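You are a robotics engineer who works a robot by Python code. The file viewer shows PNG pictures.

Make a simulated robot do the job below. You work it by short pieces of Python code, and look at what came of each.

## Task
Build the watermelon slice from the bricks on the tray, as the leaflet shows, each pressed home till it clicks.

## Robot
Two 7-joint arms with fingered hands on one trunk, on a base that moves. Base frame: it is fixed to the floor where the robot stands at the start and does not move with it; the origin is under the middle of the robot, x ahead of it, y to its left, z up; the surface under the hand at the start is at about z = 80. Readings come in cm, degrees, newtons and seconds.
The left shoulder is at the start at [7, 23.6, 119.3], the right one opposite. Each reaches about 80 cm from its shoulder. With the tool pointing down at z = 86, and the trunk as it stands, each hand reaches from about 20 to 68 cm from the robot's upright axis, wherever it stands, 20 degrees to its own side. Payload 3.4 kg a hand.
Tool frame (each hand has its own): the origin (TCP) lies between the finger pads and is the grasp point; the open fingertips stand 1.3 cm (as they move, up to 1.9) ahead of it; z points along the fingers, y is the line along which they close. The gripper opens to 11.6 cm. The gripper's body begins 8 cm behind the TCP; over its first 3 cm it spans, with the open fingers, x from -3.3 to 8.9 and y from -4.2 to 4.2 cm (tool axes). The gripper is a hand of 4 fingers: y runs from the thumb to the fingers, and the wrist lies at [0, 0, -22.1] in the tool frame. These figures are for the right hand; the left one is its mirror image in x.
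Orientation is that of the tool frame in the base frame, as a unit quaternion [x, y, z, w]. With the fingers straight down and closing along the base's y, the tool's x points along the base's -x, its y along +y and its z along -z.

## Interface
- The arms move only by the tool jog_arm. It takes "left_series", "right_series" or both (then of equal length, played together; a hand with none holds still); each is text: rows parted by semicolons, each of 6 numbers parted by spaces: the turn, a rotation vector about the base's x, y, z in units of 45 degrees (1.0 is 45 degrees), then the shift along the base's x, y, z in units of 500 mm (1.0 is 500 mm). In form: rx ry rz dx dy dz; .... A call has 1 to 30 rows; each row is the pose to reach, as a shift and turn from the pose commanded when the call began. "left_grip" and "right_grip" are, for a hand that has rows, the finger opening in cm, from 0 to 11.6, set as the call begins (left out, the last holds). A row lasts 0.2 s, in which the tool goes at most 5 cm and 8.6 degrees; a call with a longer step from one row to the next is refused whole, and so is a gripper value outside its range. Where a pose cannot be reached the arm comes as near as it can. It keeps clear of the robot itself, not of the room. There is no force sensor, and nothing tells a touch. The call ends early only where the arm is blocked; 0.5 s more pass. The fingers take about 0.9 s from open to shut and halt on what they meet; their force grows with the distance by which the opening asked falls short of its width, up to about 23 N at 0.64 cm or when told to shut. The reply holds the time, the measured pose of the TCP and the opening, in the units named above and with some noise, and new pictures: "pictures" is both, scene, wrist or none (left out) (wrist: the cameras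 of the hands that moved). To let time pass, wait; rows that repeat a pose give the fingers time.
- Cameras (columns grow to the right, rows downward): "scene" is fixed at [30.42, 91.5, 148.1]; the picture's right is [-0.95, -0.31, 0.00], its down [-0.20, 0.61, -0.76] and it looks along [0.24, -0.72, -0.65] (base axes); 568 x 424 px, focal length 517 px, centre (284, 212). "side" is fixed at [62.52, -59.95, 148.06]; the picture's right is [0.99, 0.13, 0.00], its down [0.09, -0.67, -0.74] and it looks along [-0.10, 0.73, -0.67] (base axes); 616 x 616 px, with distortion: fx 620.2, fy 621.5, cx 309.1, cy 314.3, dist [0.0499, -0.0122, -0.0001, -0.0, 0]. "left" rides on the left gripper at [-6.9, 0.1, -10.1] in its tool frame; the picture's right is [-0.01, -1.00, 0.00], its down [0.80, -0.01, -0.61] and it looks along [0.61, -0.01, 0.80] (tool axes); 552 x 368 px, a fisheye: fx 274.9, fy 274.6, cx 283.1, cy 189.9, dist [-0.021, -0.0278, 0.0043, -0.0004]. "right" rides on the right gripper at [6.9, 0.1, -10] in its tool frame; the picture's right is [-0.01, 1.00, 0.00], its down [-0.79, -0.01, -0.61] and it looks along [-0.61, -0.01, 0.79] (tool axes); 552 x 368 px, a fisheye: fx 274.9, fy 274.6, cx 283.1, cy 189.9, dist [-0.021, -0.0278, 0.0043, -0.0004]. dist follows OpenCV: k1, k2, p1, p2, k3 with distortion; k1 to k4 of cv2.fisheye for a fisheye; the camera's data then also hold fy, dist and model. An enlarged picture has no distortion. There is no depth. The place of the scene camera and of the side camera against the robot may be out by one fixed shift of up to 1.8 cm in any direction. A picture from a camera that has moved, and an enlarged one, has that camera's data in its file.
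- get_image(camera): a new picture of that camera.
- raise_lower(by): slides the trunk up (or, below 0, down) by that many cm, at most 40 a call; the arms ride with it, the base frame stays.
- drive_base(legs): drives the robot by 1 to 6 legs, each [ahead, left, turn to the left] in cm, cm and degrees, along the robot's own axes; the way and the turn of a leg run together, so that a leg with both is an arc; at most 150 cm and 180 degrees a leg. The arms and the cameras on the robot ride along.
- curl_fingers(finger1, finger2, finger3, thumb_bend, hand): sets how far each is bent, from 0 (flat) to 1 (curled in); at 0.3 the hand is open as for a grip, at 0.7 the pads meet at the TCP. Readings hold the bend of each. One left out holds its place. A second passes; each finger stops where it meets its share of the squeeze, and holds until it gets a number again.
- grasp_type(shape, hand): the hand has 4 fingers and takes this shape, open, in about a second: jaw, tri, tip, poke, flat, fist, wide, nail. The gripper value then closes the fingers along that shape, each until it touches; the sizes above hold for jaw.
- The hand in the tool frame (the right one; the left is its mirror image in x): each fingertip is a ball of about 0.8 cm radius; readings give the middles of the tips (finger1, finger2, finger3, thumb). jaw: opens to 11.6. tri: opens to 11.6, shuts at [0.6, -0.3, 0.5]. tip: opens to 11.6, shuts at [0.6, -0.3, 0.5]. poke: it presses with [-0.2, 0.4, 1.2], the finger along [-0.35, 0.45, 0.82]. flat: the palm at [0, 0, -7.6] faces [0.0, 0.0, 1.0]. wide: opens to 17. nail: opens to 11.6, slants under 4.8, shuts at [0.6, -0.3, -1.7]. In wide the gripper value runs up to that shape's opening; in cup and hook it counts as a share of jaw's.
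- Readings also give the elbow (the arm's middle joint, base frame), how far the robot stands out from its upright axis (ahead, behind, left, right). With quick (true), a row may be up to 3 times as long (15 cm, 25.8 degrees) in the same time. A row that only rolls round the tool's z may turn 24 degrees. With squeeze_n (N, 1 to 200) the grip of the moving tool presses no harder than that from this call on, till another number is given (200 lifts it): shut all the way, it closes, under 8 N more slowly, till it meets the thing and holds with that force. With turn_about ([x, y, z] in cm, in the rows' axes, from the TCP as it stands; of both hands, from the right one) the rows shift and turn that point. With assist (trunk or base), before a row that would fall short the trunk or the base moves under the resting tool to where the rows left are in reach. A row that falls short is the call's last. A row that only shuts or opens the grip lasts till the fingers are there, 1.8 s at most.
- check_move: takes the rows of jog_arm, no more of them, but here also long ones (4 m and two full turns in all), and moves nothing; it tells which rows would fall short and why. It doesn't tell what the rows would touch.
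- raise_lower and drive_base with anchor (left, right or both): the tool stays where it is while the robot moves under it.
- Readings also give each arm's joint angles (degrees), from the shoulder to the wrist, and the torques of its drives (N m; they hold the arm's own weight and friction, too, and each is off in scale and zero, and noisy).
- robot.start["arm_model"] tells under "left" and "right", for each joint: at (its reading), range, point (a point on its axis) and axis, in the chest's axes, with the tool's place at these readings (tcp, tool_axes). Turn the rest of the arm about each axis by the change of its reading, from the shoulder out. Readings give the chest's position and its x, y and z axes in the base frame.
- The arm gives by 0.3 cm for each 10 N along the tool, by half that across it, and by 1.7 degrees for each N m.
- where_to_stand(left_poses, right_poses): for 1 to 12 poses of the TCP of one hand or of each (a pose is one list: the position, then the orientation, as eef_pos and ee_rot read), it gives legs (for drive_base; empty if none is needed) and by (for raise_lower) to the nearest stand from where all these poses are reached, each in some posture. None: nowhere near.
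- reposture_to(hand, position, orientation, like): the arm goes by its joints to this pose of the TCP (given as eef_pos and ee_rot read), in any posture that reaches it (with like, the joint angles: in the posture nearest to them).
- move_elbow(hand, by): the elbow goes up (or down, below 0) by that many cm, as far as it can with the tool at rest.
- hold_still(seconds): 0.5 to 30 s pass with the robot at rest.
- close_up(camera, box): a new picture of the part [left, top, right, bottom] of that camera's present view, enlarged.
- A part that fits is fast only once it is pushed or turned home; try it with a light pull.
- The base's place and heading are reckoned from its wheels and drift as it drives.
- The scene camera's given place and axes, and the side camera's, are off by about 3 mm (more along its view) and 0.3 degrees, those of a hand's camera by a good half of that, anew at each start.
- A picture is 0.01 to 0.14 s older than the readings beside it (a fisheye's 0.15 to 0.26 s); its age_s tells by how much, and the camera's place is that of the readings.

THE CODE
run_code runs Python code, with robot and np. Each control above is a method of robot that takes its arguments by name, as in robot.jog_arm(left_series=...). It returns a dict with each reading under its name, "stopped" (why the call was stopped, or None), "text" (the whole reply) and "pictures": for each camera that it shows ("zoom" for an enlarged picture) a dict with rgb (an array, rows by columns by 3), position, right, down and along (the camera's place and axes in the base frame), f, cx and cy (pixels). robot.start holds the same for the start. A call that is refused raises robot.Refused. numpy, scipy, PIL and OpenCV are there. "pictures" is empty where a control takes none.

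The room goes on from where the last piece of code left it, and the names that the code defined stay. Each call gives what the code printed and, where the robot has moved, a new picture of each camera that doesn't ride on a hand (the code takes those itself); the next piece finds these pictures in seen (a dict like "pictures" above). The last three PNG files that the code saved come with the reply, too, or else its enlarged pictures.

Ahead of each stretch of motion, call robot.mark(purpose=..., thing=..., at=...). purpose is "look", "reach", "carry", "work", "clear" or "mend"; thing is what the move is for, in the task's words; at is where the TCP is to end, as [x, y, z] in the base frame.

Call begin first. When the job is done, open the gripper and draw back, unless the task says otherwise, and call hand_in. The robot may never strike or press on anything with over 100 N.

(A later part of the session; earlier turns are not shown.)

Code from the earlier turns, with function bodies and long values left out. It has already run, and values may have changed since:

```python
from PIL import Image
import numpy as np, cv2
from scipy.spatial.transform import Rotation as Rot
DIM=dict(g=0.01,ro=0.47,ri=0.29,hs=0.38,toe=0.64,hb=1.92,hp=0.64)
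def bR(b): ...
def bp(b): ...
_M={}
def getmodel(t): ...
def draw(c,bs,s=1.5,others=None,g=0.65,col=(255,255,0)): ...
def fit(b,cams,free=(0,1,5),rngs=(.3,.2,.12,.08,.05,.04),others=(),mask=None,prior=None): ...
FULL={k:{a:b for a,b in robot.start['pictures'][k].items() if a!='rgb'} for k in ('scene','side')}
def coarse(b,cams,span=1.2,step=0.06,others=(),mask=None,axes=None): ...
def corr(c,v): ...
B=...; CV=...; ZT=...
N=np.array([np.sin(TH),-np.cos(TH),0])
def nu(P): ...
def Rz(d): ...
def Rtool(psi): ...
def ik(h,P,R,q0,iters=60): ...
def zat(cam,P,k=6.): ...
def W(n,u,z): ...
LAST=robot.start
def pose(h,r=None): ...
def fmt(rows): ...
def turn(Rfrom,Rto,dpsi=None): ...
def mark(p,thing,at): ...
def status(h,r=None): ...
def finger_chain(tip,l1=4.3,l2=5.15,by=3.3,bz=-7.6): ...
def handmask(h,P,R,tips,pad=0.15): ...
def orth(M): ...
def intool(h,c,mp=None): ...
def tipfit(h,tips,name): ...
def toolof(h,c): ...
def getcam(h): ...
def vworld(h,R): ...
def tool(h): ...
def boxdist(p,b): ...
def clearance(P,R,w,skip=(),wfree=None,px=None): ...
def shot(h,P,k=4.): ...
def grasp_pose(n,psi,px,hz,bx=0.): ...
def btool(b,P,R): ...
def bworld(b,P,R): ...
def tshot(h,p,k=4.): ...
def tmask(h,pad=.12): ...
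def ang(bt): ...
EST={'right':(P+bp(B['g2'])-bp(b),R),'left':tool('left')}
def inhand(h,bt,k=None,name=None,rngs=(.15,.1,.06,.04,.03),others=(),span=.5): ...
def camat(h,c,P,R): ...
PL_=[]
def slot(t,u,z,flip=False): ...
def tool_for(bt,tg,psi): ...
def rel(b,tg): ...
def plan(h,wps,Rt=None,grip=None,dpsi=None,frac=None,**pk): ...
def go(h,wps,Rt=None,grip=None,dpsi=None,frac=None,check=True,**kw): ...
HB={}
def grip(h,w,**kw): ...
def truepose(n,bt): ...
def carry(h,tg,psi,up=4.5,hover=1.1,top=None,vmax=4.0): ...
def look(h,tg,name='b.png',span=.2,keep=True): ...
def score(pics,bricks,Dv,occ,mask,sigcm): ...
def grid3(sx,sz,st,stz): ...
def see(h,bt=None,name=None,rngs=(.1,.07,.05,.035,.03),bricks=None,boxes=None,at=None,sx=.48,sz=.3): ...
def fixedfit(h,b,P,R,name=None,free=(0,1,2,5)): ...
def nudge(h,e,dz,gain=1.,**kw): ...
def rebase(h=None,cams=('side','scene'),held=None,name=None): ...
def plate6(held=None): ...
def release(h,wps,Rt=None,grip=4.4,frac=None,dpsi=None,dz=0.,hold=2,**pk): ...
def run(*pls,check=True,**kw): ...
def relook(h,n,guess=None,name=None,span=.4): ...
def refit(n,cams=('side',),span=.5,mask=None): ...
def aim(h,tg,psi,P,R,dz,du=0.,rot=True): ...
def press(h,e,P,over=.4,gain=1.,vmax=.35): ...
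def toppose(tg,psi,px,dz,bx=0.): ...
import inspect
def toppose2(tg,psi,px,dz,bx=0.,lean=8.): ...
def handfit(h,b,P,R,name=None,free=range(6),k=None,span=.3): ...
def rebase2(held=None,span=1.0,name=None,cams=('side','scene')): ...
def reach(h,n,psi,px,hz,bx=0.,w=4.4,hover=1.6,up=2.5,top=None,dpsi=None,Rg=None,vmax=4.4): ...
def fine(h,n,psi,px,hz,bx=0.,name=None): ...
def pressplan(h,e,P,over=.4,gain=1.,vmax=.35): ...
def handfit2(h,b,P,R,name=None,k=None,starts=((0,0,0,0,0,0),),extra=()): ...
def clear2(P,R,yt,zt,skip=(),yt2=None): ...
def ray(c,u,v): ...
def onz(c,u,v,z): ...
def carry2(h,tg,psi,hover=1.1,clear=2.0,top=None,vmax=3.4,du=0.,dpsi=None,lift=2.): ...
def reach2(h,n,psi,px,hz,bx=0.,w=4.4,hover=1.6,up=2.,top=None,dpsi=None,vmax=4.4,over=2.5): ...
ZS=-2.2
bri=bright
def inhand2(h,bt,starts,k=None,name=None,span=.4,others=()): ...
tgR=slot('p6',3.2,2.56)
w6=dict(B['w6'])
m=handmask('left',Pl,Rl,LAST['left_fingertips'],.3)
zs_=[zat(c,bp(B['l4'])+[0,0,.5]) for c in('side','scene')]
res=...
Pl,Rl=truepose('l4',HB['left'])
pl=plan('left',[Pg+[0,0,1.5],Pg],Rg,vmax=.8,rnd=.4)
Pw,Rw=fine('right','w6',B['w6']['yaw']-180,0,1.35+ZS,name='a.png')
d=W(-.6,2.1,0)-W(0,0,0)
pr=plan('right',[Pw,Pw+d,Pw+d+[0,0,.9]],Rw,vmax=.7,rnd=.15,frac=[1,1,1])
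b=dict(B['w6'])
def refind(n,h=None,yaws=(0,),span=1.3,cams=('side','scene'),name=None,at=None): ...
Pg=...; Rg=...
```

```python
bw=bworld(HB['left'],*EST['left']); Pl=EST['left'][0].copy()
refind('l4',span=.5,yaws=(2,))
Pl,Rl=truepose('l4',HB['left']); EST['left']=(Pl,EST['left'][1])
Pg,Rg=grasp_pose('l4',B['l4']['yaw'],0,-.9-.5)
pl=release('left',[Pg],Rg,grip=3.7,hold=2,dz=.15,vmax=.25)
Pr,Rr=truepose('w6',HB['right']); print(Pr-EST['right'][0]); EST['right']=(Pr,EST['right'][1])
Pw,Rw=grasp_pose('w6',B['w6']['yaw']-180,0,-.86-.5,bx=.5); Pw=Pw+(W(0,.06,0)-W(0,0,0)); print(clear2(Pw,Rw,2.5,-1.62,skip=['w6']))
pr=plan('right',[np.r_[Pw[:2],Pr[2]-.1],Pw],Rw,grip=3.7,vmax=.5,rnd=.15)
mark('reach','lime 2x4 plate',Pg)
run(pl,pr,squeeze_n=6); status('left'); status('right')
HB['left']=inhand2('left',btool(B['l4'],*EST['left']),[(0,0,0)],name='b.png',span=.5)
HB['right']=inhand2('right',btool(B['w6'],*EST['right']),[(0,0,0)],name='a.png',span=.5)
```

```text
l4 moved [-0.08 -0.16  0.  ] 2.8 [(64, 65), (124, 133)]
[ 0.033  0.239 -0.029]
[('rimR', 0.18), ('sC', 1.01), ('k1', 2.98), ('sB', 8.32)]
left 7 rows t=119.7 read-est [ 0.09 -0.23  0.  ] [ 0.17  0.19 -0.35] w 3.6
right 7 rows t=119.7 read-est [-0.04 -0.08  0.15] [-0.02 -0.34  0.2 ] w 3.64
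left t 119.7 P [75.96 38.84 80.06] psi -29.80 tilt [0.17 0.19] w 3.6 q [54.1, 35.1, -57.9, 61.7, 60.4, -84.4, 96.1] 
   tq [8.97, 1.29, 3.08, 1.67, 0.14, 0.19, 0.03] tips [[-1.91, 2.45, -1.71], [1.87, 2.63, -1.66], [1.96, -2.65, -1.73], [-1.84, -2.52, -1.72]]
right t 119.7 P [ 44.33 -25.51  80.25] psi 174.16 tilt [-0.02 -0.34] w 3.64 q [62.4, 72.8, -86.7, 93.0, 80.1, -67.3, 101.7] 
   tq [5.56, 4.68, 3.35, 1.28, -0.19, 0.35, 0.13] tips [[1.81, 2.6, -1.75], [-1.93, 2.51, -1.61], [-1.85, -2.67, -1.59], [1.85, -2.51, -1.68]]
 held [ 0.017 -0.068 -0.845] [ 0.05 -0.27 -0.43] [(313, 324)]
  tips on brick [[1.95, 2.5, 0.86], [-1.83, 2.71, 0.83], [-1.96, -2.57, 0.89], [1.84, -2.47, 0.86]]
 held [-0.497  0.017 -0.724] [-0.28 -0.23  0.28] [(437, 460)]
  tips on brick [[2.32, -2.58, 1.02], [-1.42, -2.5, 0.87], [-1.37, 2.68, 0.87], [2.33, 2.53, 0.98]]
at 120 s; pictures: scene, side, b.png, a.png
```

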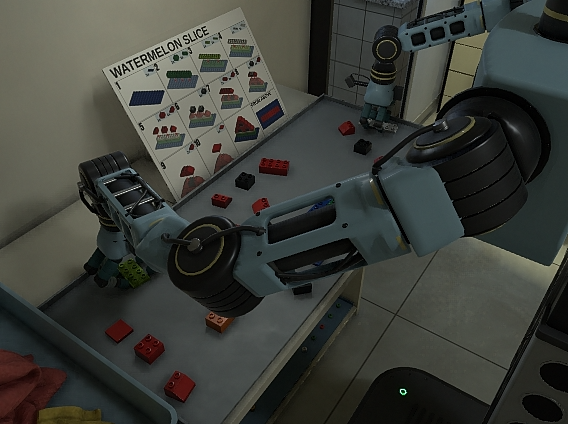

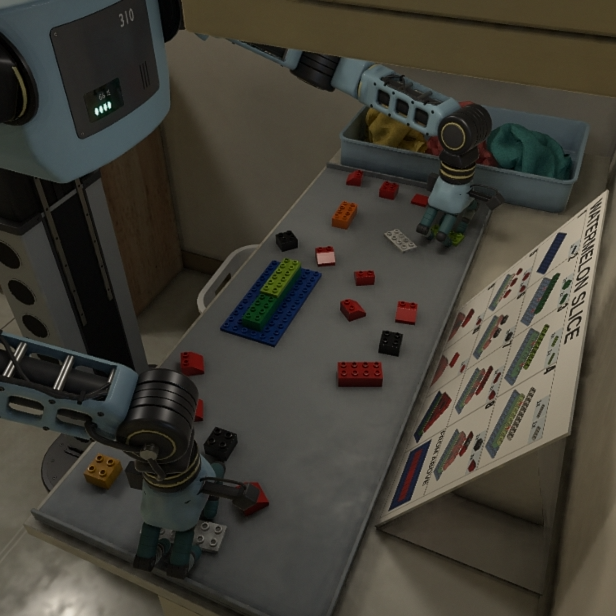

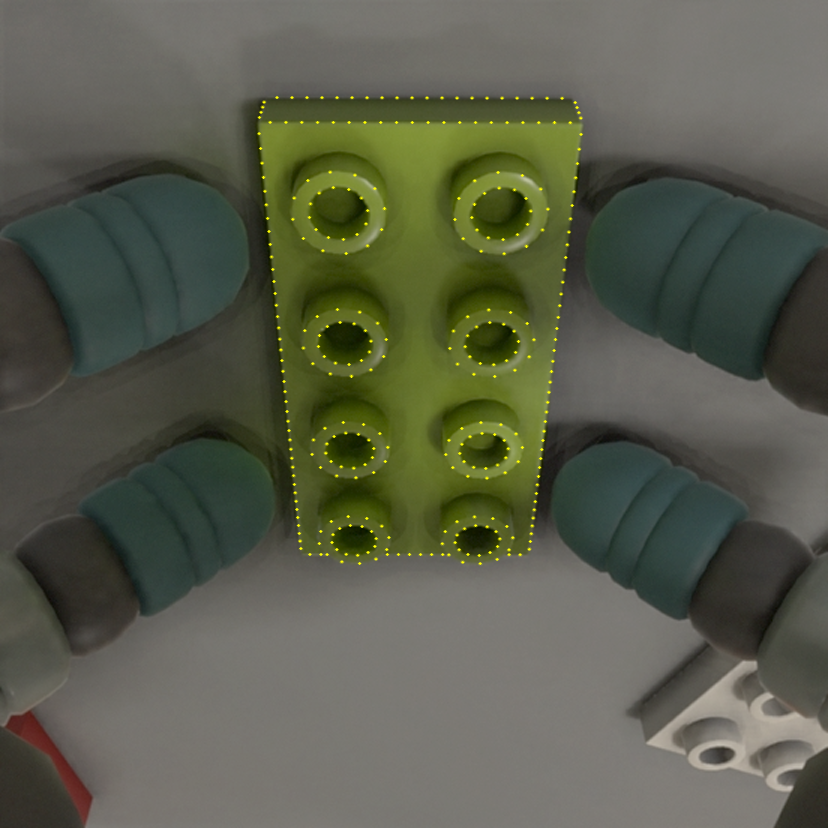

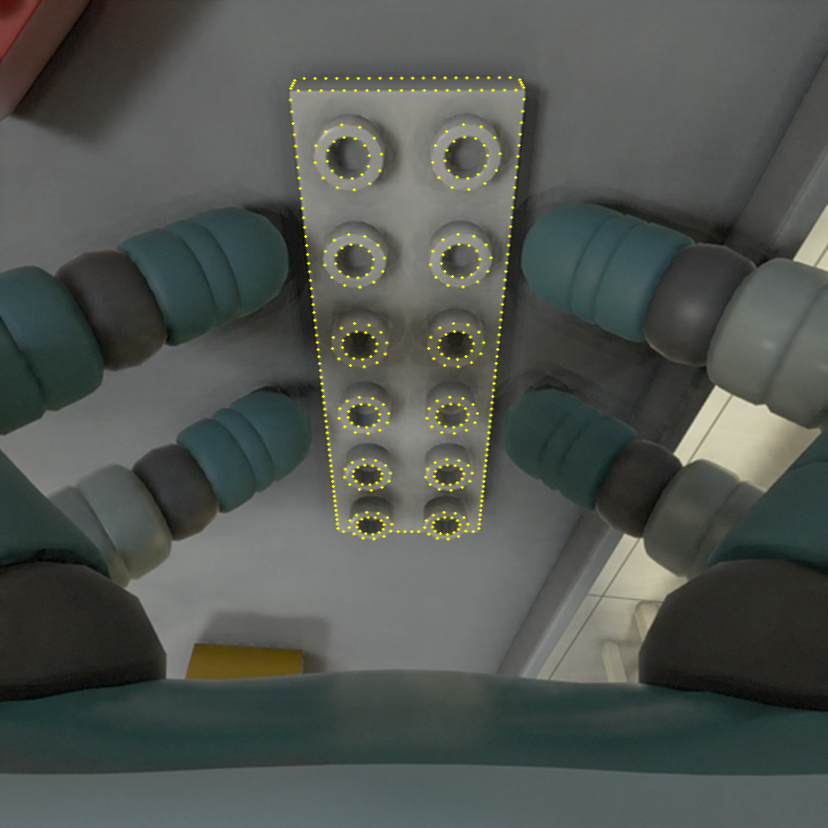

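```python
grip('left',2.0,squeeze_n=6); status('left')
HB['left']=inhand2('left',HB['left'],[(0,0,0)],name='b.png',span=.3)
```

```text
left grip 2.0 -> 2.59 t 120.5 [[-1.91, 2.01, -1.95], [1.93, 2.05, -1.84], [1.88, -1.99, -1.9], [-1.95, -2.02, -1.86]]
left t 120.5 P [76.12 38.82 80.08] psi -29.80 tilt [0. 0.] w 2.59 q [54.0, 35.2, -57.9, 61.8, 60.4, -84.3, 96.2] 
   tq [9.7, 1.95, 3.36, 1.84, 0.0, 0.28, 0.02] tips [[-1.91, 2.01, -1.95], [1.93, 2.05, -1.84], [1.88, -1.99, -1.9], [-1.95, -2.02, -1.86]]
 held [ 0.015 -0.017 -0.942] [ 0.08 -0.13 -0.27] [(260, 266)]
  tips on brick [[1.94, 2.02, 1.01], [-1.9, 2.07, 0.91], [-1.87, -1.97, 0.96], [1.96, -2.01, 0.91]]
at 120 s; pictures: scene, side, b.png
```

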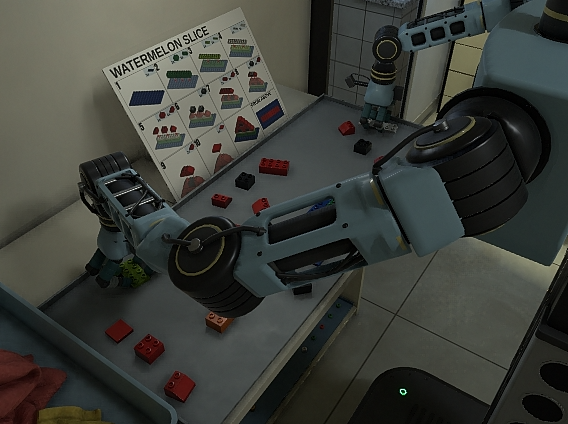

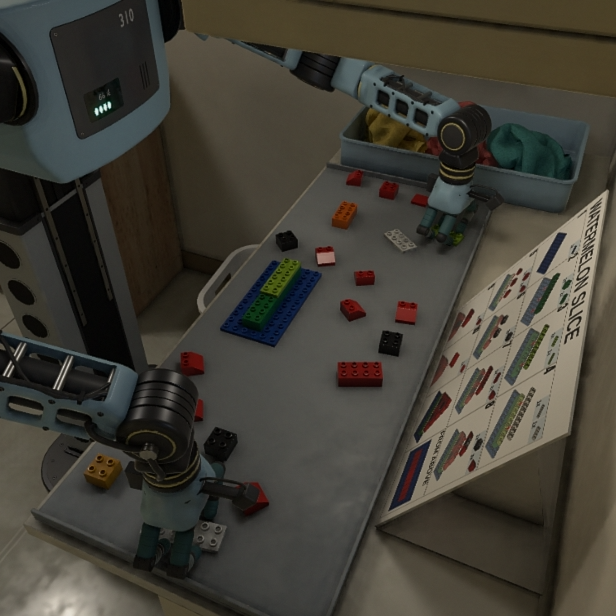

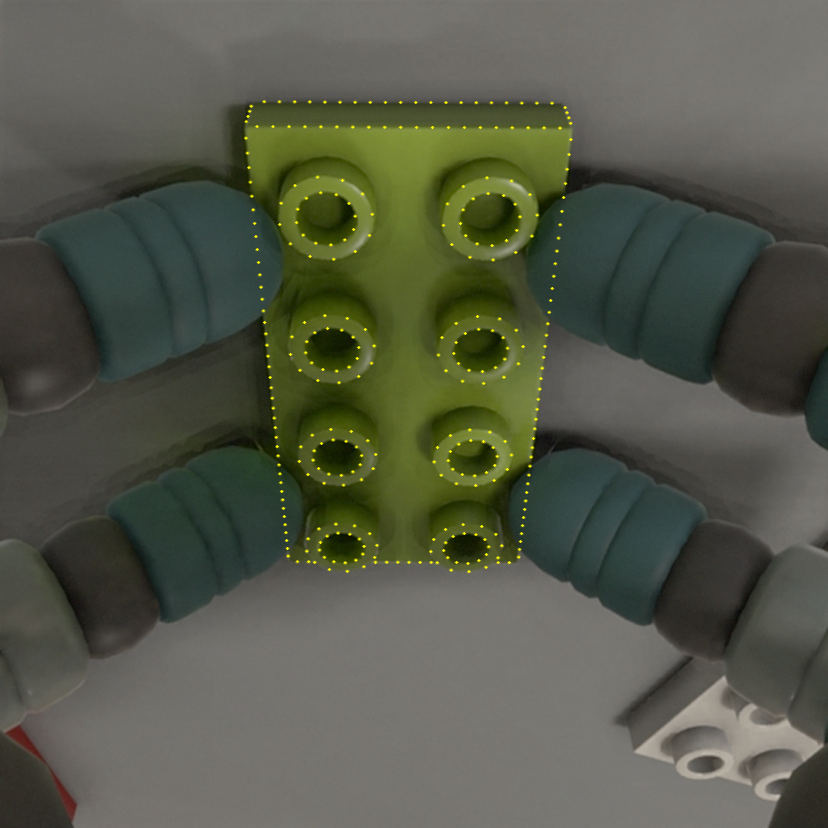

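```python
Pl=EST['left'][0]+[0,0,1.7]; mark('carry','lime 2x4 plate',Pl)
go('left',[Pl],vmax=.8); status('left')
HB['left']=inhand2('left',HB['left'],[(0,0,0),(0,0,.3)],name='b.png',span=.3)
```

```text
left 4 rows t=121.9 read-est [ 0.26 -0.15 -0.37] [ 0.14  0.08 -0.35] w 2.0
left t 121.9 P [76.13 38.92 81.39] psi -29.80 tilt [0.14 0.08] w 2.0 q [54.7, 36.2, -57.2, 64.1, 60.7, -86.4, 97.0] 
   tq [13.03, 1.96, 4.87, 2.46, 0.05, 0.04, -0.01] tips [[-1.96, 1.7, -1.78], [1.94, 1.74, -1.85], [1.9, -1.71, -1.73], [-1.94, -1.69, -1.76]]
 held [ 0.039  0.019 -0.628] [ 0.18  0.06 -0.14] [(215, 223)]
  tips on brick [[2.0, 1.67, 1.16], [-1.9, 1.72, 1.23], [-1.87, -1.73, 1.1], [1.97, -1.72, 1.13]]
at 122 s; pictures: scene, side, b.png
```

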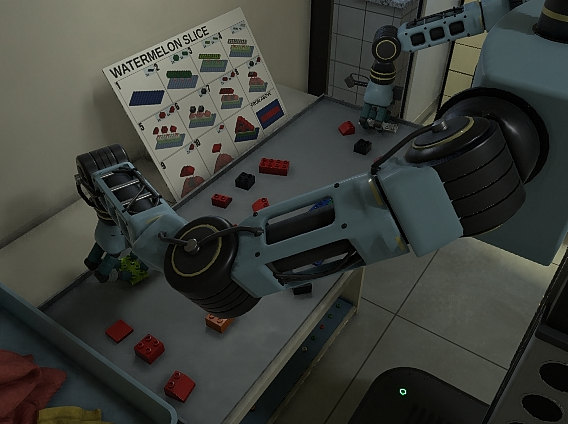

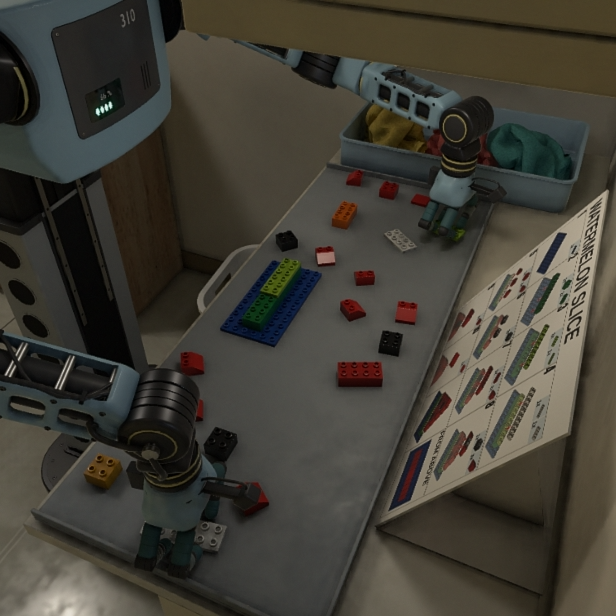

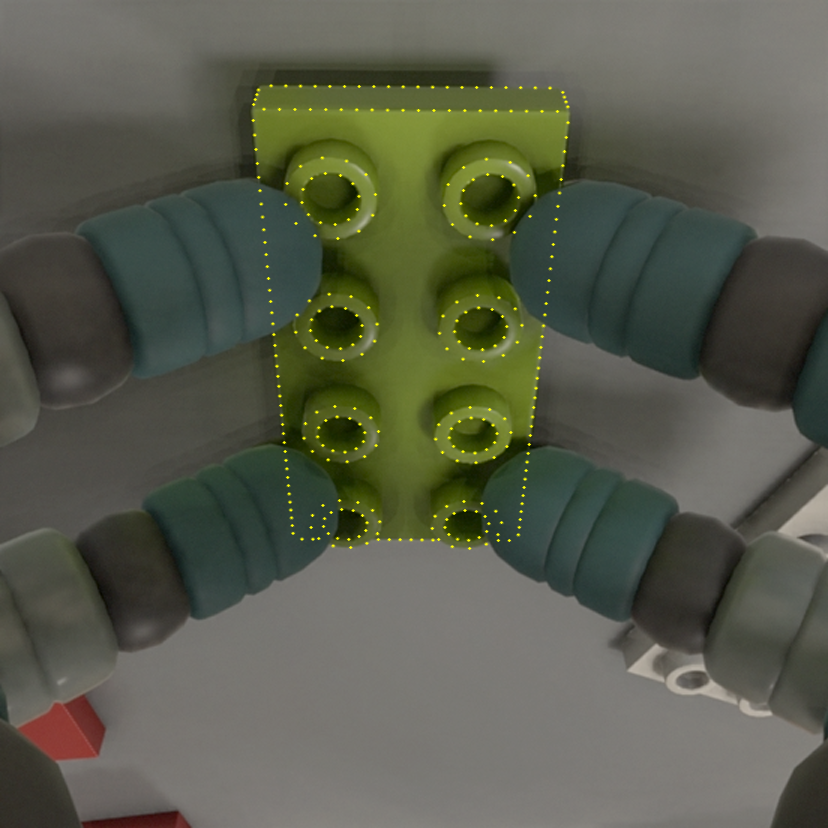

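```python
l4=B.pop('l4'); rebase(); psiP=B['base']['yaw']-180; tgL=slot('p4',-4.8,2.56)
EST['left']=(pose('left')[0]-[.17,-.1,0],EST['left'][1])
pl=carry2('left',tgL,psiP,hover=.95,clear=2.0,du=-.08,vmax=3.6); mark('carry','lime 2x4 plate',pl['end'][0])
run(pl); status('left')
P,R,e=look('left',tgL,span=.3)
```

```text
plate moved [0.002 0.002 0.   ] 0.01 [(1454, 1532), (213, 1527)]
left 15 rows t=125.4 read-est [ 0.24 -0.17  0.05] [ 0.32 -0.12 -0.12] w 1.99
left t 125.4 P [45.98 11.41 83.89] psi -105.85 tilt [ 0.21 -0.27] w 1.99 q [55.3, 8.4, -81.1, 98.8, 56.0, -97.7, 85.7] 
   tq [9.39, -3.12, 5.37, 2.97, 0.0, 0.07, -0.06] tips [[-1.88, 1.76, -1.77], [1.89, 1.73, -1.77], [1.78, -1.8, -1.83], [-1.85, -1.8, -1.7]]
 held [ 0.393 -0.076 -0.497] [-0.53  0.01 -1.15] [(64, 220)]
 seen-est [ 0.105 -0.099  0.315] [0.   0.02 0.31] (1238, 1265, 0.34)
 off slot [ 0.206 -0.032  1.134] [-0.69  0.06  1.32]
at 125 s; pictures: scene, side, b.png
```

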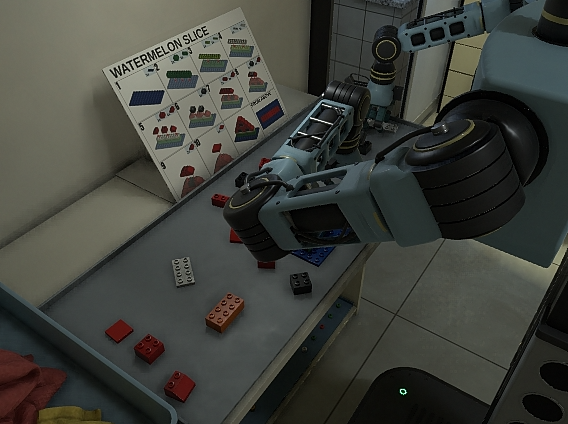

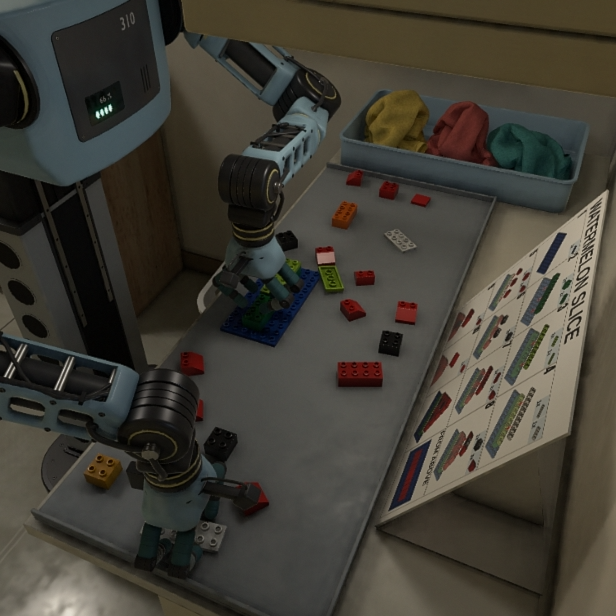

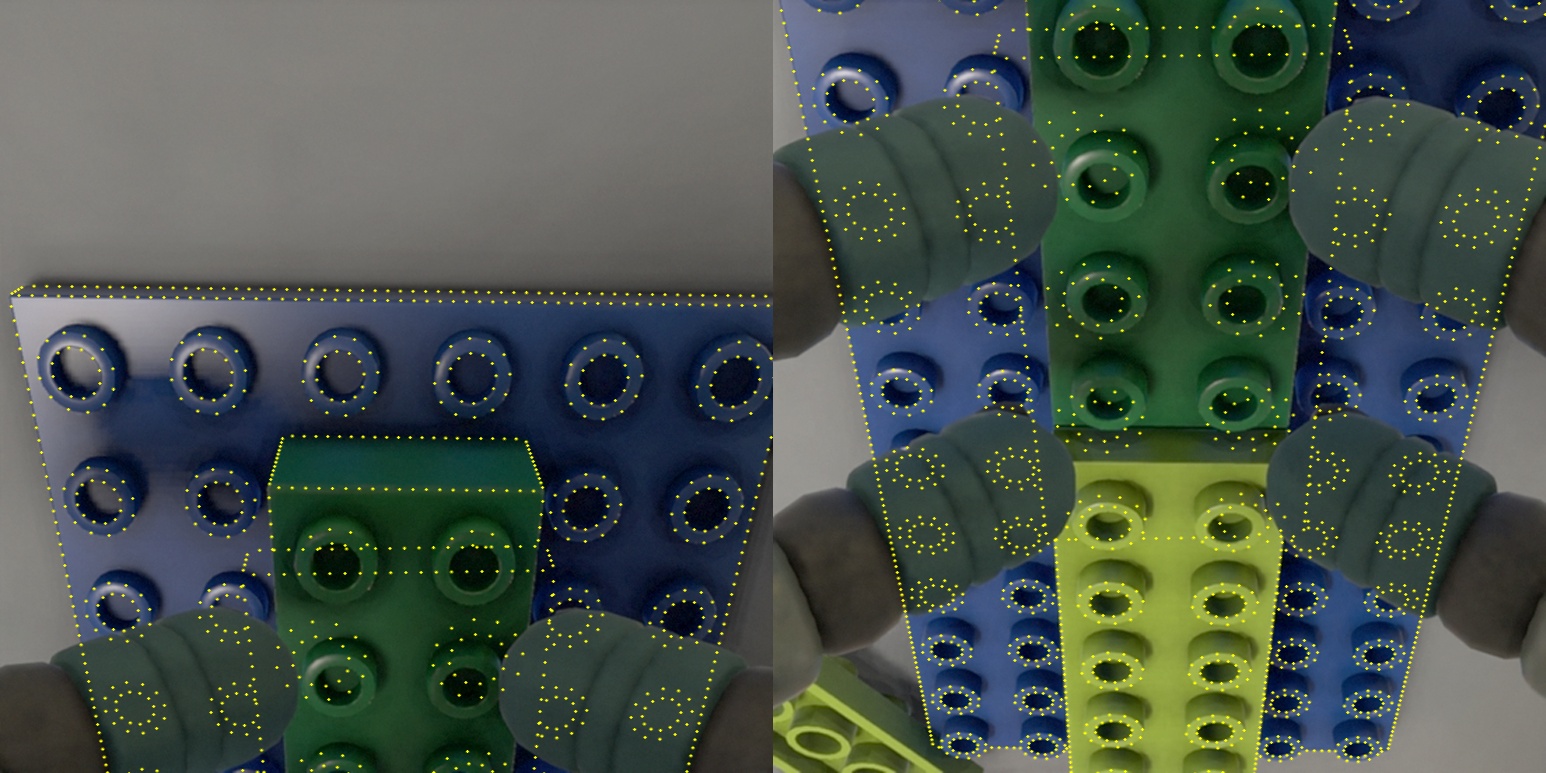

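```python
EST['left']=(P,EST['left'][1])
c0=corr(FULL['side'],CV['side']); p0=onz(c0,331,279,ZT+1); print(p0)
z=zat('side',p0,6); bri(z).save('a.png')
z2=zat('scene',p0,5); bri(z2).save('b.png')
for n in('sG','sF','sE','k3'): refind(n,cams=('side',),span=.8)
```

```text
[56.041 22.422 81.958]
sG moved [ 0.01 -0.    0.  ] 0.1 [(180, 203)]
sF moved [ 0.   -0.01  0.  ] 0.0 [(184, 201)]
sE moved [ 0.01 -0.01  0.  ] -0.0 [(208, 217)]
k3 moved [-0. -0.  0.] 0.1 [(80, 94)]
at 125 s; pictures: a.png, b.png
```

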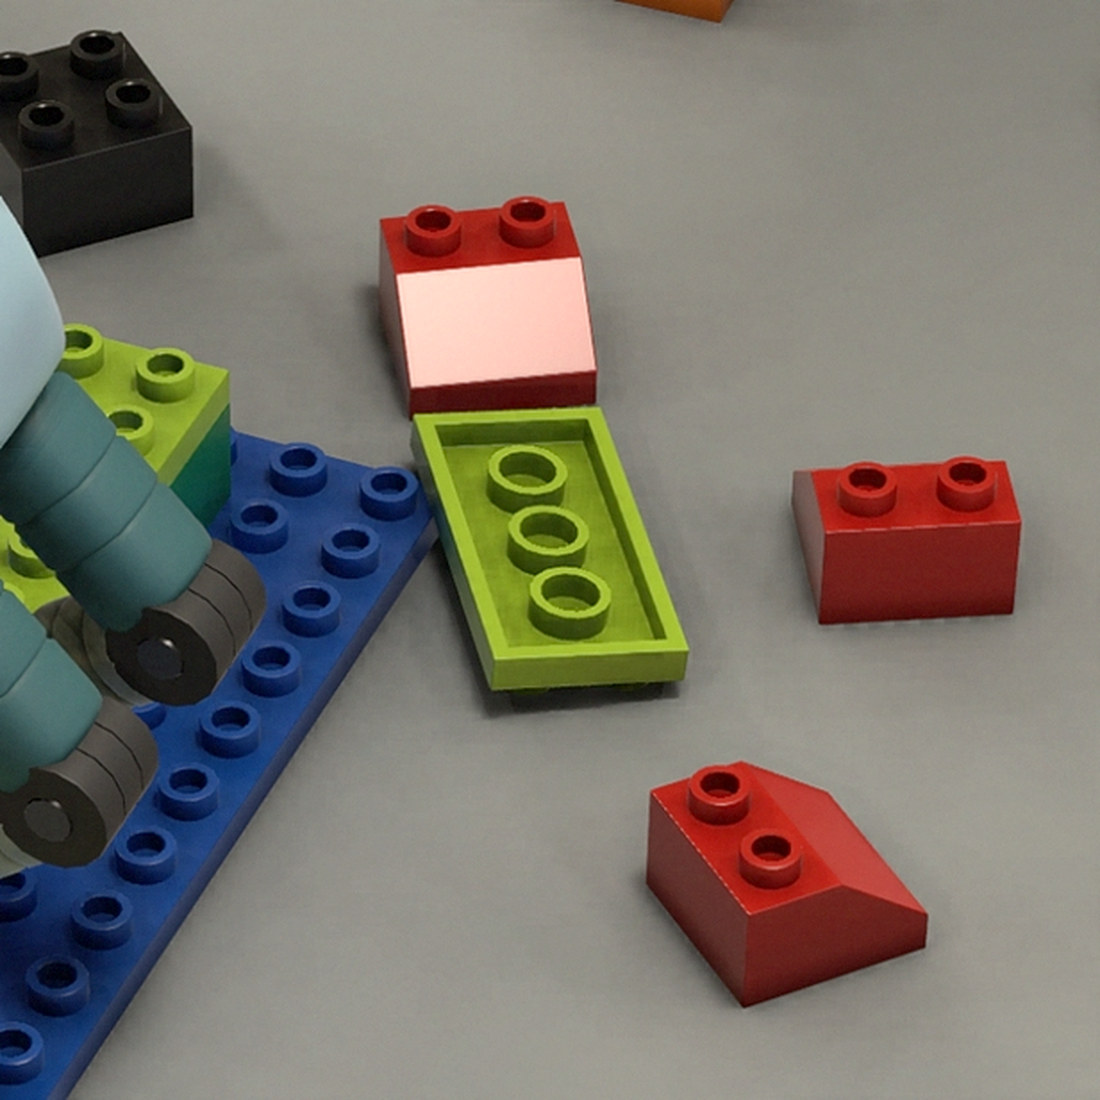

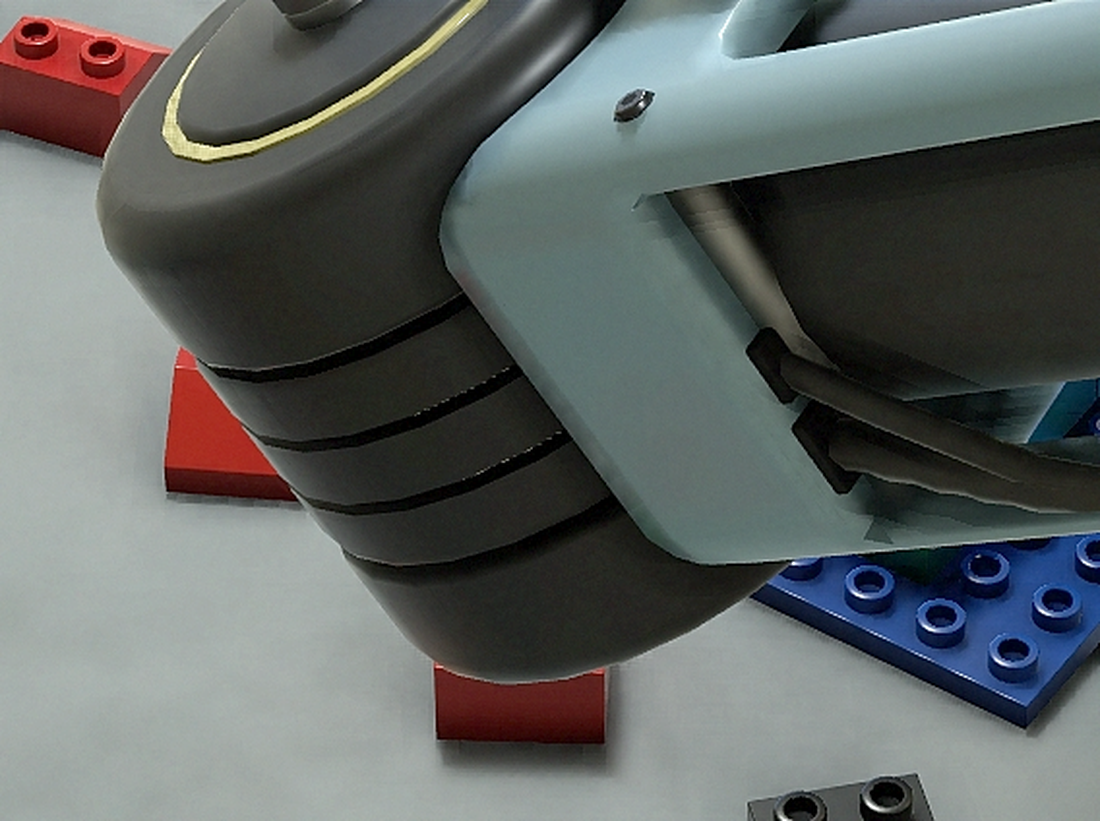

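```python
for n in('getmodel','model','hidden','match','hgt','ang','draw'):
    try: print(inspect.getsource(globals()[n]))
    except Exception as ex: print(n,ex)
cs=[onz(z,u*616/1100,v*616/1100,ZT+1.023) for u,v in((414,413),(600,407),(688,651),(492,660))]
print(np.round(cs,2),[np.linalg.norm(cs[i]-cs[(i+1)%4]).round(2) for i in range(4)])
```

```text
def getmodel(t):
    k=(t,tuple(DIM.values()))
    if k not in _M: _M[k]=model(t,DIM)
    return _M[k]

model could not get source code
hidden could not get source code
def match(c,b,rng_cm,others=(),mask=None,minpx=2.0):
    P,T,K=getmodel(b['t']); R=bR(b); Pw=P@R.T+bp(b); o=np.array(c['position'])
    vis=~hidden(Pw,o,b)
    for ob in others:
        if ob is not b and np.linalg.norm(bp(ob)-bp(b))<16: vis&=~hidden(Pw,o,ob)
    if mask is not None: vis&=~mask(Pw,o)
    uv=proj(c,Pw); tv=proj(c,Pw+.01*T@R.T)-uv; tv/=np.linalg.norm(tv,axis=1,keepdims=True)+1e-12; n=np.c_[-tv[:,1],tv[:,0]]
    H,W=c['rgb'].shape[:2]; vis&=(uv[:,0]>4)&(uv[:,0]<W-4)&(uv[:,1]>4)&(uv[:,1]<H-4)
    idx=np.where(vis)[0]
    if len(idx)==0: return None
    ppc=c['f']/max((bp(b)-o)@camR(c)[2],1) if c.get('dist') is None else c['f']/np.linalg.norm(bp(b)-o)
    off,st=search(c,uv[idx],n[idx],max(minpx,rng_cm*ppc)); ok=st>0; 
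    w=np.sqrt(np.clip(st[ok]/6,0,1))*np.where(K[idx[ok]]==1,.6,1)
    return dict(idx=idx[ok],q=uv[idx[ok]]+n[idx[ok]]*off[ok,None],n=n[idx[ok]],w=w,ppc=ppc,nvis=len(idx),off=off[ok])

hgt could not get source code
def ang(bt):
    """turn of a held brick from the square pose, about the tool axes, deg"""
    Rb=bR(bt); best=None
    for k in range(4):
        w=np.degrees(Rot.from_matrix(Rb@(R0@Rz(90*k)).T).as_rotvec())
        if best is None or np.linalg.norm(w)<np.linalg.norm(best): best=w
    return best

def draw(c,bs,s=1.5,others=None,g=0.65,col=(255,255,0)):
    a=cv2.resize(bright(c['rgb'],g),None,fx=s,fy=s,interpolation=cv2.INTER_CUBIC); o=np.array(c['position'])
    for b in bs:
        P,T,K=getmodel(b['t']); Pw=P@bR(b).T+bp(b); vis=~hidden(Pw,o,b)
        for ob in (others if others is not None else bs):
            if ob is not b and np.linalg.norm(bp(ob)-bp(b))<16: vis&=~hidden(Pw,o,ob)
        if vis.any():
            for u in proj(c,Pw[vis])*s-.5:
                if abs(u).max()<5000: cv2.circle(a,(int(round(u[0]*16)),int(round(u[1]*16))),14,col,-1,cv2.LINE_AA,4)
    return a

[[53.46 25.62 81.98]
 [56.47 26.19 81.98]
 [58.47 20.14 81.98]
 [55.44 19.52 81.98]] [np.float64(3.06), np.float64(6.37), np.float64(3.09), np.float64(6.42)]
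at 125 s; pictures: none, as the robot has not moved
```

```python
k_=('p4',tuple(DIM.values())); P_,T_,K_=getmodel('p4')
if 'P4N' not in globals():
    P4N=len(P_); pts=[];tan=[]
    a_,b_=3.171-.3,1.571-.3
    for x in np.linspace(-a_+.1,a_-.1,28):
        for s in(1,-1): pts.append([x,s*b_,0]); tan.append([1,0,0])
    for y in np.linspace(-b_+.1,b_-.1,12):
        for s in(1,-1): pts.append([s*a_,y,0]); tan.append([0,1,0])
    for x in(-1.6,0,1.6):
        for r_ in(.655,.465):
            for a in np.arange(0,2*np.pi,np.pi/8): pts.append([x+r_*np.cos(a),r_*np.sin(a),0]); tan.append([-np.sin(a),np.cos(a),0])
    P4U=(np.r_[P_,pts],np.r_[T_,tan],np.r_[K_,np.ones(len(pts),int)]); P4O=(P_,T_,K_)
_M[k_]=P4U
Rx=lambda a: Rot.from_rotvec([np.radians(a),0,0]).as_matrix()
z=zat('side',p0,6); best=None
for yw in(-78,-75,-72):
  for roll in(0,-5,5):
    b=dict(t='p4',x=55.96,y=22.87,z=ZT+1.023,yaw=yw,R=Rz(yw)@Rx(180+roll))
    g=fit(coarse(b,[z],span=.4),[z],free=(0,1,3,4,5),rngs=(.2,.15,.1,.06,.04),others=[B['base']])
    if best is None or g['q'][0][0]>best['q'][0][0]: best=g
print(bp(best),best['yaw'],bR(best).round(3),best['q']); Image.fromarray(draw(z,[best],1.8)).save('a.png')
P,R=EST['left']; zz=tshot('left',R.T@(bp(best)-P),3); g=fit(btool(best,P,R),[zz],free=range(6),rngs=(.3,.2,.15,.1,.06,.04),mask=tmask('left'),others=[btool(o,P,R) for o in PL_]); Image.fromarray(draw(zz,[g],1.8)).save('b.png'); g2=bworld(g,P,R); print(bp(g2),g2['yaw'],bR(g2).round(3),g['q'])
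```

```text
[55.976 22.862 81.981] -71.51466119744276 [[ 0.317 -0.945 -0.084]
 [-0.948 -0.316 -0.023]
 [-0.005  0.087 -0.996]] [(358, 362)]
[56.024 22.63  82.111] -72.0398448454541 [[ 0.308 -0.947 -0.09 ]
 [-0.951 -0.307 -0.029]
 [-0.     0.094 -0.996]] [(211, 216)]
at 125 s; pictures: a.png, b.png
```

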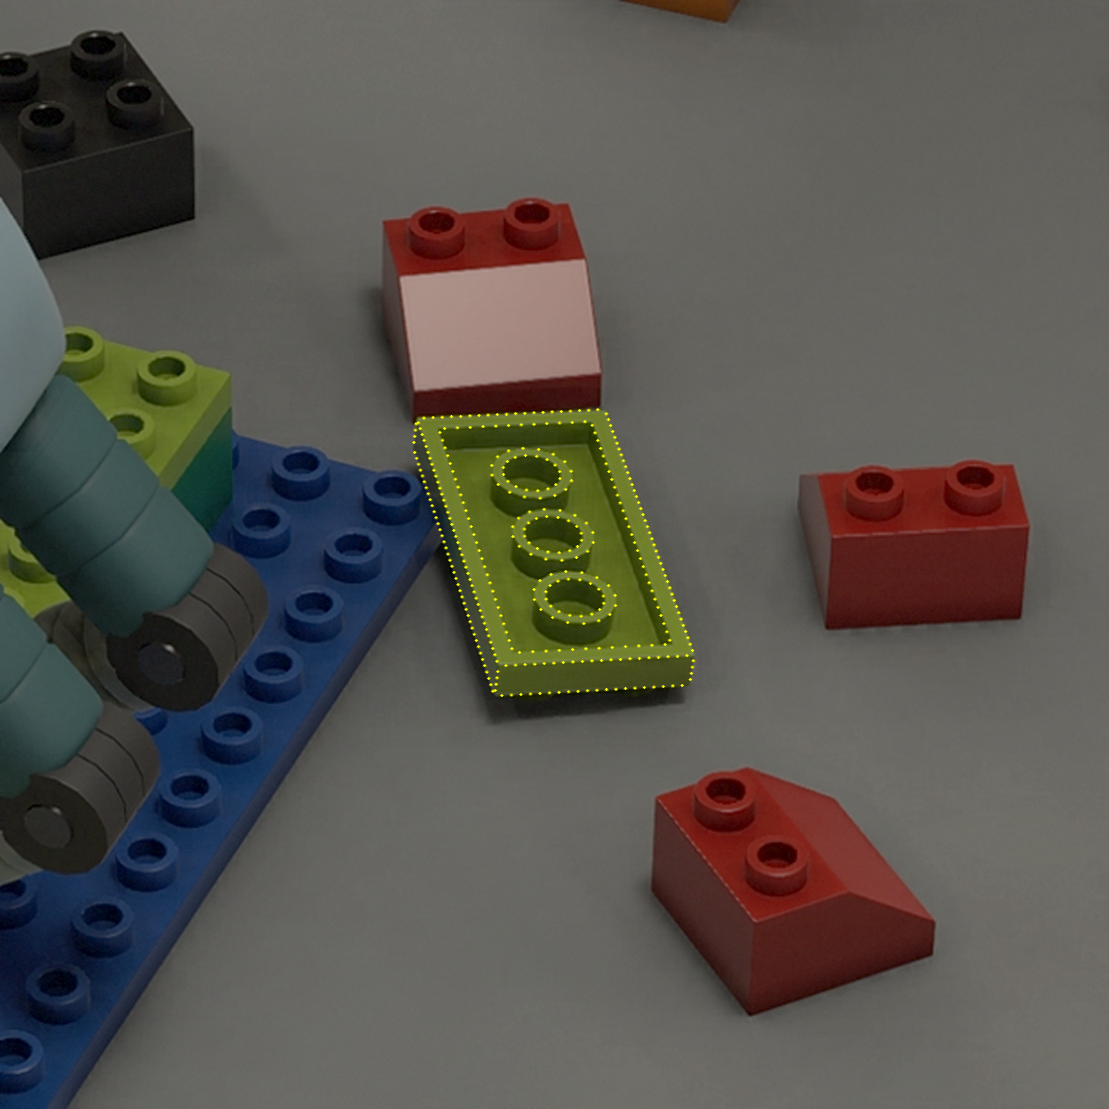

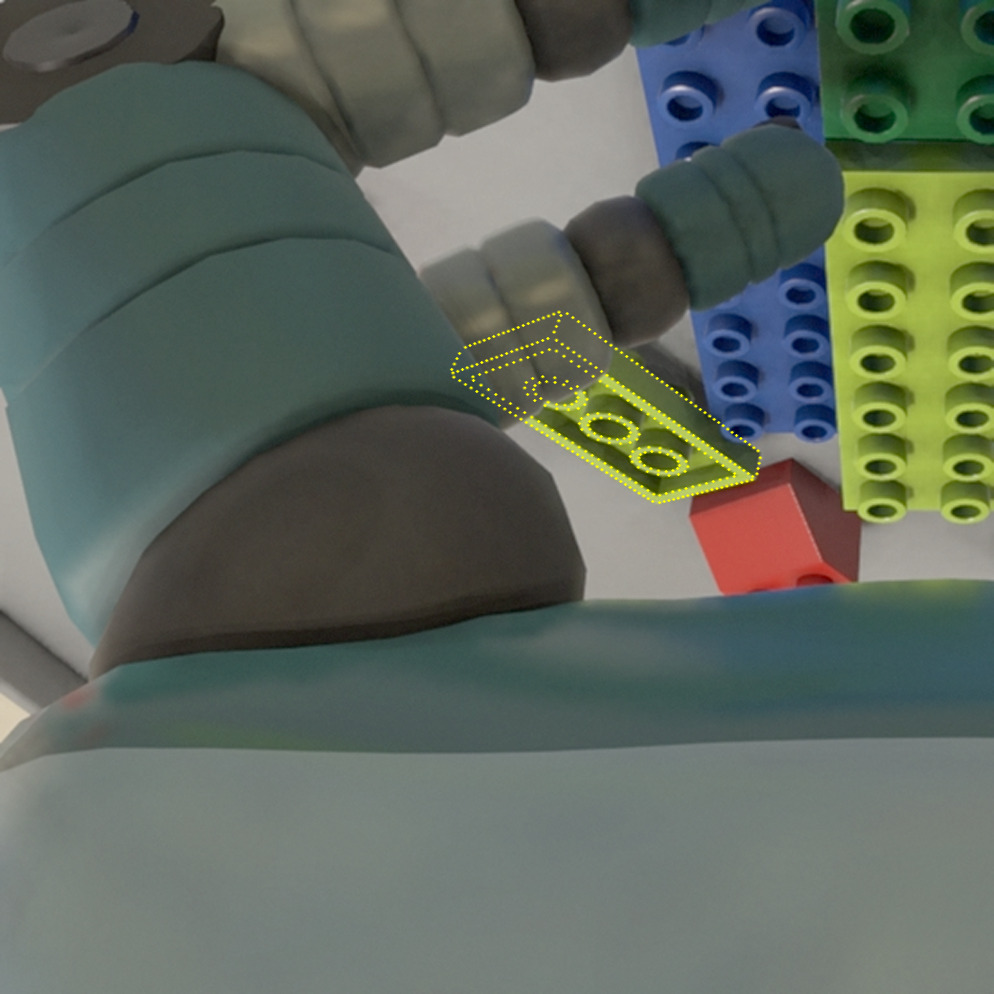

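```python
U=dict(g2); U.update(x=56.0,y=22.72,z=82.08)
def body_pts(h,P,R,yt,zt):
    """spheres (centre, radius) for fingers, palm, camera and wrist"""
    S=[]; sx=1 if h=='right' else -1
    for x in(1.9,-1.9):
        for s in(1,-1):
            b_,k,t=finger_chain([x,s*yt,zt])
            for f_,rad in((0,.8),(.25,.8),(.5,.85),(.75,.95),(1,1.15)): S.append((t+(k-t)*f_,rad,'f'))
            S.append(((k+b_)/2,1.15,'f'))
    for x in(-1.8,1.8):
        for y in(-2.7,0,2.7): S.append((np.array([x,y,-9.5]),1.6,'palm'))
    S+=[(np.array([sx*7.5,0,-10.8]),1.9,'cam'),(np.array([sx*5,0,-11.]),1.2,'cam'),(np.array([0,0,-16.]),3.6,'wrist'),(np.array([0,0,-22.1]),5.,'wrist')]
    return [(P+R@p,r_,n) for p,r_,n in S]
def clear3(h,P,R,yt,zt,skip=(),k=5):
    out=[]
    for p,rad,nm in body_pts(h,P,R,yt,zt):
        for n,b in list(B.items())+[('wall',b) for b in PL_]:
            if n not in skip: out.append((round(boxdist(p,b)-rad,2),n,nm))
        if rad>.8: out.append((round(p[2]-ZT-rad,2),'tray',nm))
        q=nu(p); dz=max(0,q[2]-ZT-1.2)
        out+=[(round(np.hypot(max(q[1]+17.4,0),dz)-rad,2),'rimR',nm),(round(np.hypot(max(73.7-q[1],0),dz)-rad,2),'rimL',nm),(round(np.hypot(max(68.6-q[0],0),dz)-rad,2),'rimB',nm),(round(np.hypot(max(74.9-q[1],0),max(0,q[2]-87.7))-rad,2),'bin',nm)]
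        if q[1]<43: out.append((round((70+(q[2]-80)*.35-q[0])*.94-rad,2),'leaflet',nm))
    o={}
    for d,n,nm in sorted(out): o.setdefault(n,(float(d),nm))
    return list(o.items())[:k]
yawU=-71.7; ex=np.array([np.cos(np.radians(yawU)),np.sin(np.radians(yawU)),0])
def leanR(psi,th):
    """hand leant by th about its closing axis; th>0 takes the wrist towards the tool's -x"""
    return Rtool(psi)@Rot.from_rotvec([0,np.radians(th),0]).as_matrix()
print((leanR(yawU,43)@[0,0,-1]).round(2),ex)
for xp in(2.2,):
  for th in(35,43):
    c=np.r_[(bp(U)+ex*xp)[:2],ZT+.85]; Rq=leanR(yawU,th)
    for nm,yt,zt in(('jaw',2.65,.5),('nail',2.55,-1.65)):
        print(xp,th,nm,clear3('left',c-Rq@[-1.9,0,zt],Rq,yt,zt))
print(robot.start['arm_model']['left'].keys() if isinstance(robot.start['arm_model']['left'],dict) else robot.start['arm_model']['left'])
print([j['range'] for j in robot.start['arm_model']['left']['joints']] if 'joints' in robot.start['arm_model']['left'] else robot.start['arm_model']['left'])
```

```text
[ 0.21 -0.65  0.73] [ 0.314 -0.949  0.   ]
Traceback (most recent call last):
  File "code110", line 35, in <module>
    print(xp,th,nm,clear3('left',c-Rq@[-1.9,0,zt],Rq,yt,zt))
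                   ~~~~~~^^^^^^^^^^^^^^^^^^^^^^^^^^^^^^^^^^
  File "code110", line 20, in clear3
    q=nu(p); dz=max(0,q[2]-ZT-1.2)
  File "code14", line 4, in nu
    def nu(P): P=np.array(P,float); return np.array([P@N,P@U,P[2]])
                                                         ~^~
ValueError: matmul: Input operand 1 does not have enough dimensions (has 0, gufunc core with signature (n?,k),(k,m?)->(n?,m?) requires 1)
at 125 s; pictures: none, as the robot has not moved
```

```python
UP=dict(U); U=np.array([-N[1],N[0],0.]); print(N,U,nu(bp(B['w4'])))
import types,dis,builtins
used={}
def gl(code):
    s={i.argval for i in dis.get_instructions(code) if i.opname=='LOAD_GLOBAL'}
    for c_ in code.co_consts:
        if isinstance(c_,types.CodeType): s|=gl(c_)
    return s
for nm_,fn in list(globals().items()):
    if isinstance(fn,types.FunctionType) and fn.__code__.co_filename.startswith('code'):
        for q_ in gl(fn.__code__): used.setdefault(q_,[]).append(nm_)
print({k:v for k,v in used.items() if k in globals() and not callable(globals()[k]) and not isinstance(globals()[k],types.ModuleType)})
print({k:used.get(k) for k in('ray','onz','Rx','reach','fine','bri','bright')})
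for xp in(2.2,):
  for th in(35,43):
    c=np.r_[(bp(UP)+ex*xp)[:2],ZT+.85]; Rq=leanR(yawU,th)
    for nm,yt,zt in(('jaw',2.65,.5),('nail',2.55,-1.65)):
        print(xp,th,nm,clear3('left',c-Rq@[-1.9,0,zt],Rq,yt,zt))
am=robot.start['arm_model']['left']; print(am if len(str(am))<1500 else str(am)[:1500])
```

```text
[ 0.963 -0.268  0.   ] [0.268 0.963 0.   ] [55.382 52.832 80.958]
{'robot': ['zoom', 'mark', 'tipfit', 'getcam', 'tshot', 'run', 'grip'], '_M': ['getmodel'], 'DIM': ['getmodel', 'bundle', 'boxdist', 'toppose', 'toppose2'], 'SZ': ['boxat'], 'N': ['W', 'nu', 'tochest'], 'U': ['W', 'nu', 'tochest'], 'cams': ['bundle'], 'names': ['bundle'], 'AM': ['fk', 'ik'], 'R0': ['Rtool', 'ang'], 'CV': ['zat'], 'FULL': ['zat'], 'LAST': ['pose', 'status', 'tmask', 'see', 'fixedfit', 'rebase', 'plate6', 'relook', 'rebase2', 'inhand2', 'refind'], 'NS': ['locate', 'boxdist', 'inhand', 'tool_for', 'handfit', 'handfit2', 'inhand2'], 'MR': ['intool', 'tipfit', 'toolof', 'tshot', 'camat'], 'MP': ['intool', 'tipfit', 'toolof', 'tshot', 'camat'], 'VT': ['vworld'], 'ZT': ['clearance', 'clear2', 'clear3'], 'B': ['clearance', 'grasp_pose', 'slot', 'see', 'rel', 'truepose', 'nudge', 'rebase', 'plate6', 'relook', 'refit', 'aim', 'press', 'rebase2', 'fine', 'pressplan', 'handfit2', 'clear2', 'carry2', 'refind', 'clear3'], 'EST': ['see', 'plan', 'run', 'carry', 'look', 'nudge', 'rebase', 'plate6', 'relook', 'aim', 'press', 'rebase2', 'reach', 'fine', 'pressplan', 'carry2', 'reach2'], 'PL_': ['see', 'look', 'fixedfit', 'rebase', 'plate6', 'handfit', 'rebase2', 'handfit2', 'clear3'], 'HB': ['carry', 'look', 'relook', 'aim', 'carry2']}
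{'ray': ['onz', 'tri'], 'onz': None, 'Rx': None, 'reach': None, 'fine': None, 'bri': None, 'bright': ['save', 'draw', 'tipfit']}
2.2 35 jaw [('base', (0.3, 'f')), ('sF', (0.42, 'f')), ('wall', (1.57, 'f')), ('tray', (1.78, 'f')), ('sE', (2.24, 'f'))]
2.2 35 nail [('base', (-0.03, 'f')), ('sF', (0.16, 'f')), ('wall', (0.72, 'f')), ('tray', (1.31, 'f')), ('sE', (1.45, 'cam'))]
2.2 43 jaw [('base', (0.3, 'f')), ('sF', (0.52, 'f')), ('tray', (1.59, 'f')), ('sE', (1.88, 'f')), ('wall', (1.88, 'f'))]
2.2 43 nail [('base', (-0.03, 'f')), ('sF', (0.24, 'f')), ('sE', (0.77, 'cam')), ('wall', (1.07, 'f')), ('tray', (1.17, 'f'))]
{'at': [4.32, 91.11, 26.54, 123.29, 109.03, -114.7, 127.64], 'range': [[-66.0, 170.0], [-23.0, 147.0], [-147.0, 147.0], [2.0, 144.0], [-164.0, 164.0], [-115.0, 115.0], [-172.0, 172.0]], 'point': [[6.73, 16.74, 0.05], [6.73, 23.43, 0.06], [6.72, 31.64, 0.23], [9.15, 50.75, 2.1], [17.46, 47.72, 7.03], [32.27, 36.24, 15.67], [32.28, 36.25, 10.17]], 'axis': [[0.0, -1.0, -0.0015], [0.997, -0.0001, 0.0776], [0.0015, -0.9998, -0.0208], [0.5148, 0.0186, -0.8571], [-0.7174, 0.5567, -0.4188], [-0.6115, -0.7912, -0.0041], [-0.0034, -0.0026, 1.0]], 'slides': [False, False, False, False, False, False, False], 'tcp': [32.34, 36.29, -6.47], 'tool_axes': [[-1.0, 0.001, -0.0034], [0.001, 1.0, 0.0026], [0.0034, 0.0026, -1.0]]}
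at 125 s; pictures: none, as the robot has not moved
```

```python
def tri_unused(): pass
TH0,TH1=43,-70
c=np.r_[(bp(UP)+ex*2.2)[:2],ZT+.85]; Rq=leanR(yawU,TH0); Pq=c-Rq@[-1.9,0,.5]
P,R=EST['left']
def chk(h,P,R,keys):
    rows=[(np.radians(turn(R,Rk)),Pk-P) for Pk,Rk in keys]; t=robot.check_move(**{h+'_series':fmt(rows)})['text']; print(t[:700])
for cx,cy,yw in((53,-4,-71.7),(52.5,-3,-80),(53,-3,-90)):
    c1=np.array([cx,cy,ZT+5.04]); R1=leanR(yw,TH1); P1=c1-R1@[-1.9,0,.5]
    print(cx,cy,yw,clear3('left',P1,R1,3.3,.5))
c1=np.array([53,-3,ZT+5.04]); R1=leanR(-85,TH1); P1=c1-R1@[-1.9,0,.5]
Rm=leanR(-78,-10); 
chk('left',P,R,[(P+[0,0,3],R),(Pq+[0,0,3],Rq),(Pq,Rq),(Pq+[0,0,4],Rq),((Pq+P1)/2+[0,0,7],Rm),(P1+[0,0,2],R1),(P1,R1)])
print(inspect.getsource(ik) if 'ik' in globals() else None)
```

```text
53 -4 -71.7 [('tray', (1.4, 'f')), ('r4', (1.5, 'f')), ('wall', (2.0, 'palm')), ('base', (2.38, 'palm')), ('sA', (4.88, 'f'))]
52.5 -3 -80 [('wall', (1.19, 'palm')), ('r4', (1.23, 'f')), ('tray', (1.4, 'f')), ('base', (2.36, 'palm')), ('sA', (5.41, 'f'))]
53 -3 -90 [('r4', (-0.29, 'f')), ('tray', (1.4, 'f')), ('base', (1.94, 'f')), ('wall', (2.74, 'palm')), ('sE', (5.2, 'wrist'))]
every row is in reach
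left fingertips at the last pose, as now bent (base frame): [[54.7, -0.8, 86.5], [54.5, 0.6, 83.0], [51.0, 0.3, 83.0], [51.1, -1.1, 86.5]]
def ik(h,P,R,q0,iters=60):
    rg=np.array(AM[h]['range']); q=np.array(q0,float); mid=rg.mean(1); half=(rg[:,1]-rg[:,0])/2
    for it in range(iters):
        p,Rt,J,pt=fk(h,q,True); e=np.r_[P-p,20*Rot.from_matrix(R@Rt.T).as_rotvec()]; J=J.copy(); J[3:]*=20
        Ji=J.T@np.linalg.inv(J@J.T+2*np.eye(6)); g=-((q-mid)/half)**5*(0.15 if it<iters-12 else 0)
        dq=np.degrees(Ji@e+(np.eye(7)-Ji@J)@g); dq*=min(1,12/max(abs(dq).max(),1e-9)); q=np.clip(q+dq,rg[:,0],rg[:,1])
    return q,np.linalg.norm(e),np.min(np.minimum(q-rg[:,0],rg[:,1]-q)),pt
at 125 s; pictures: scene, side
```

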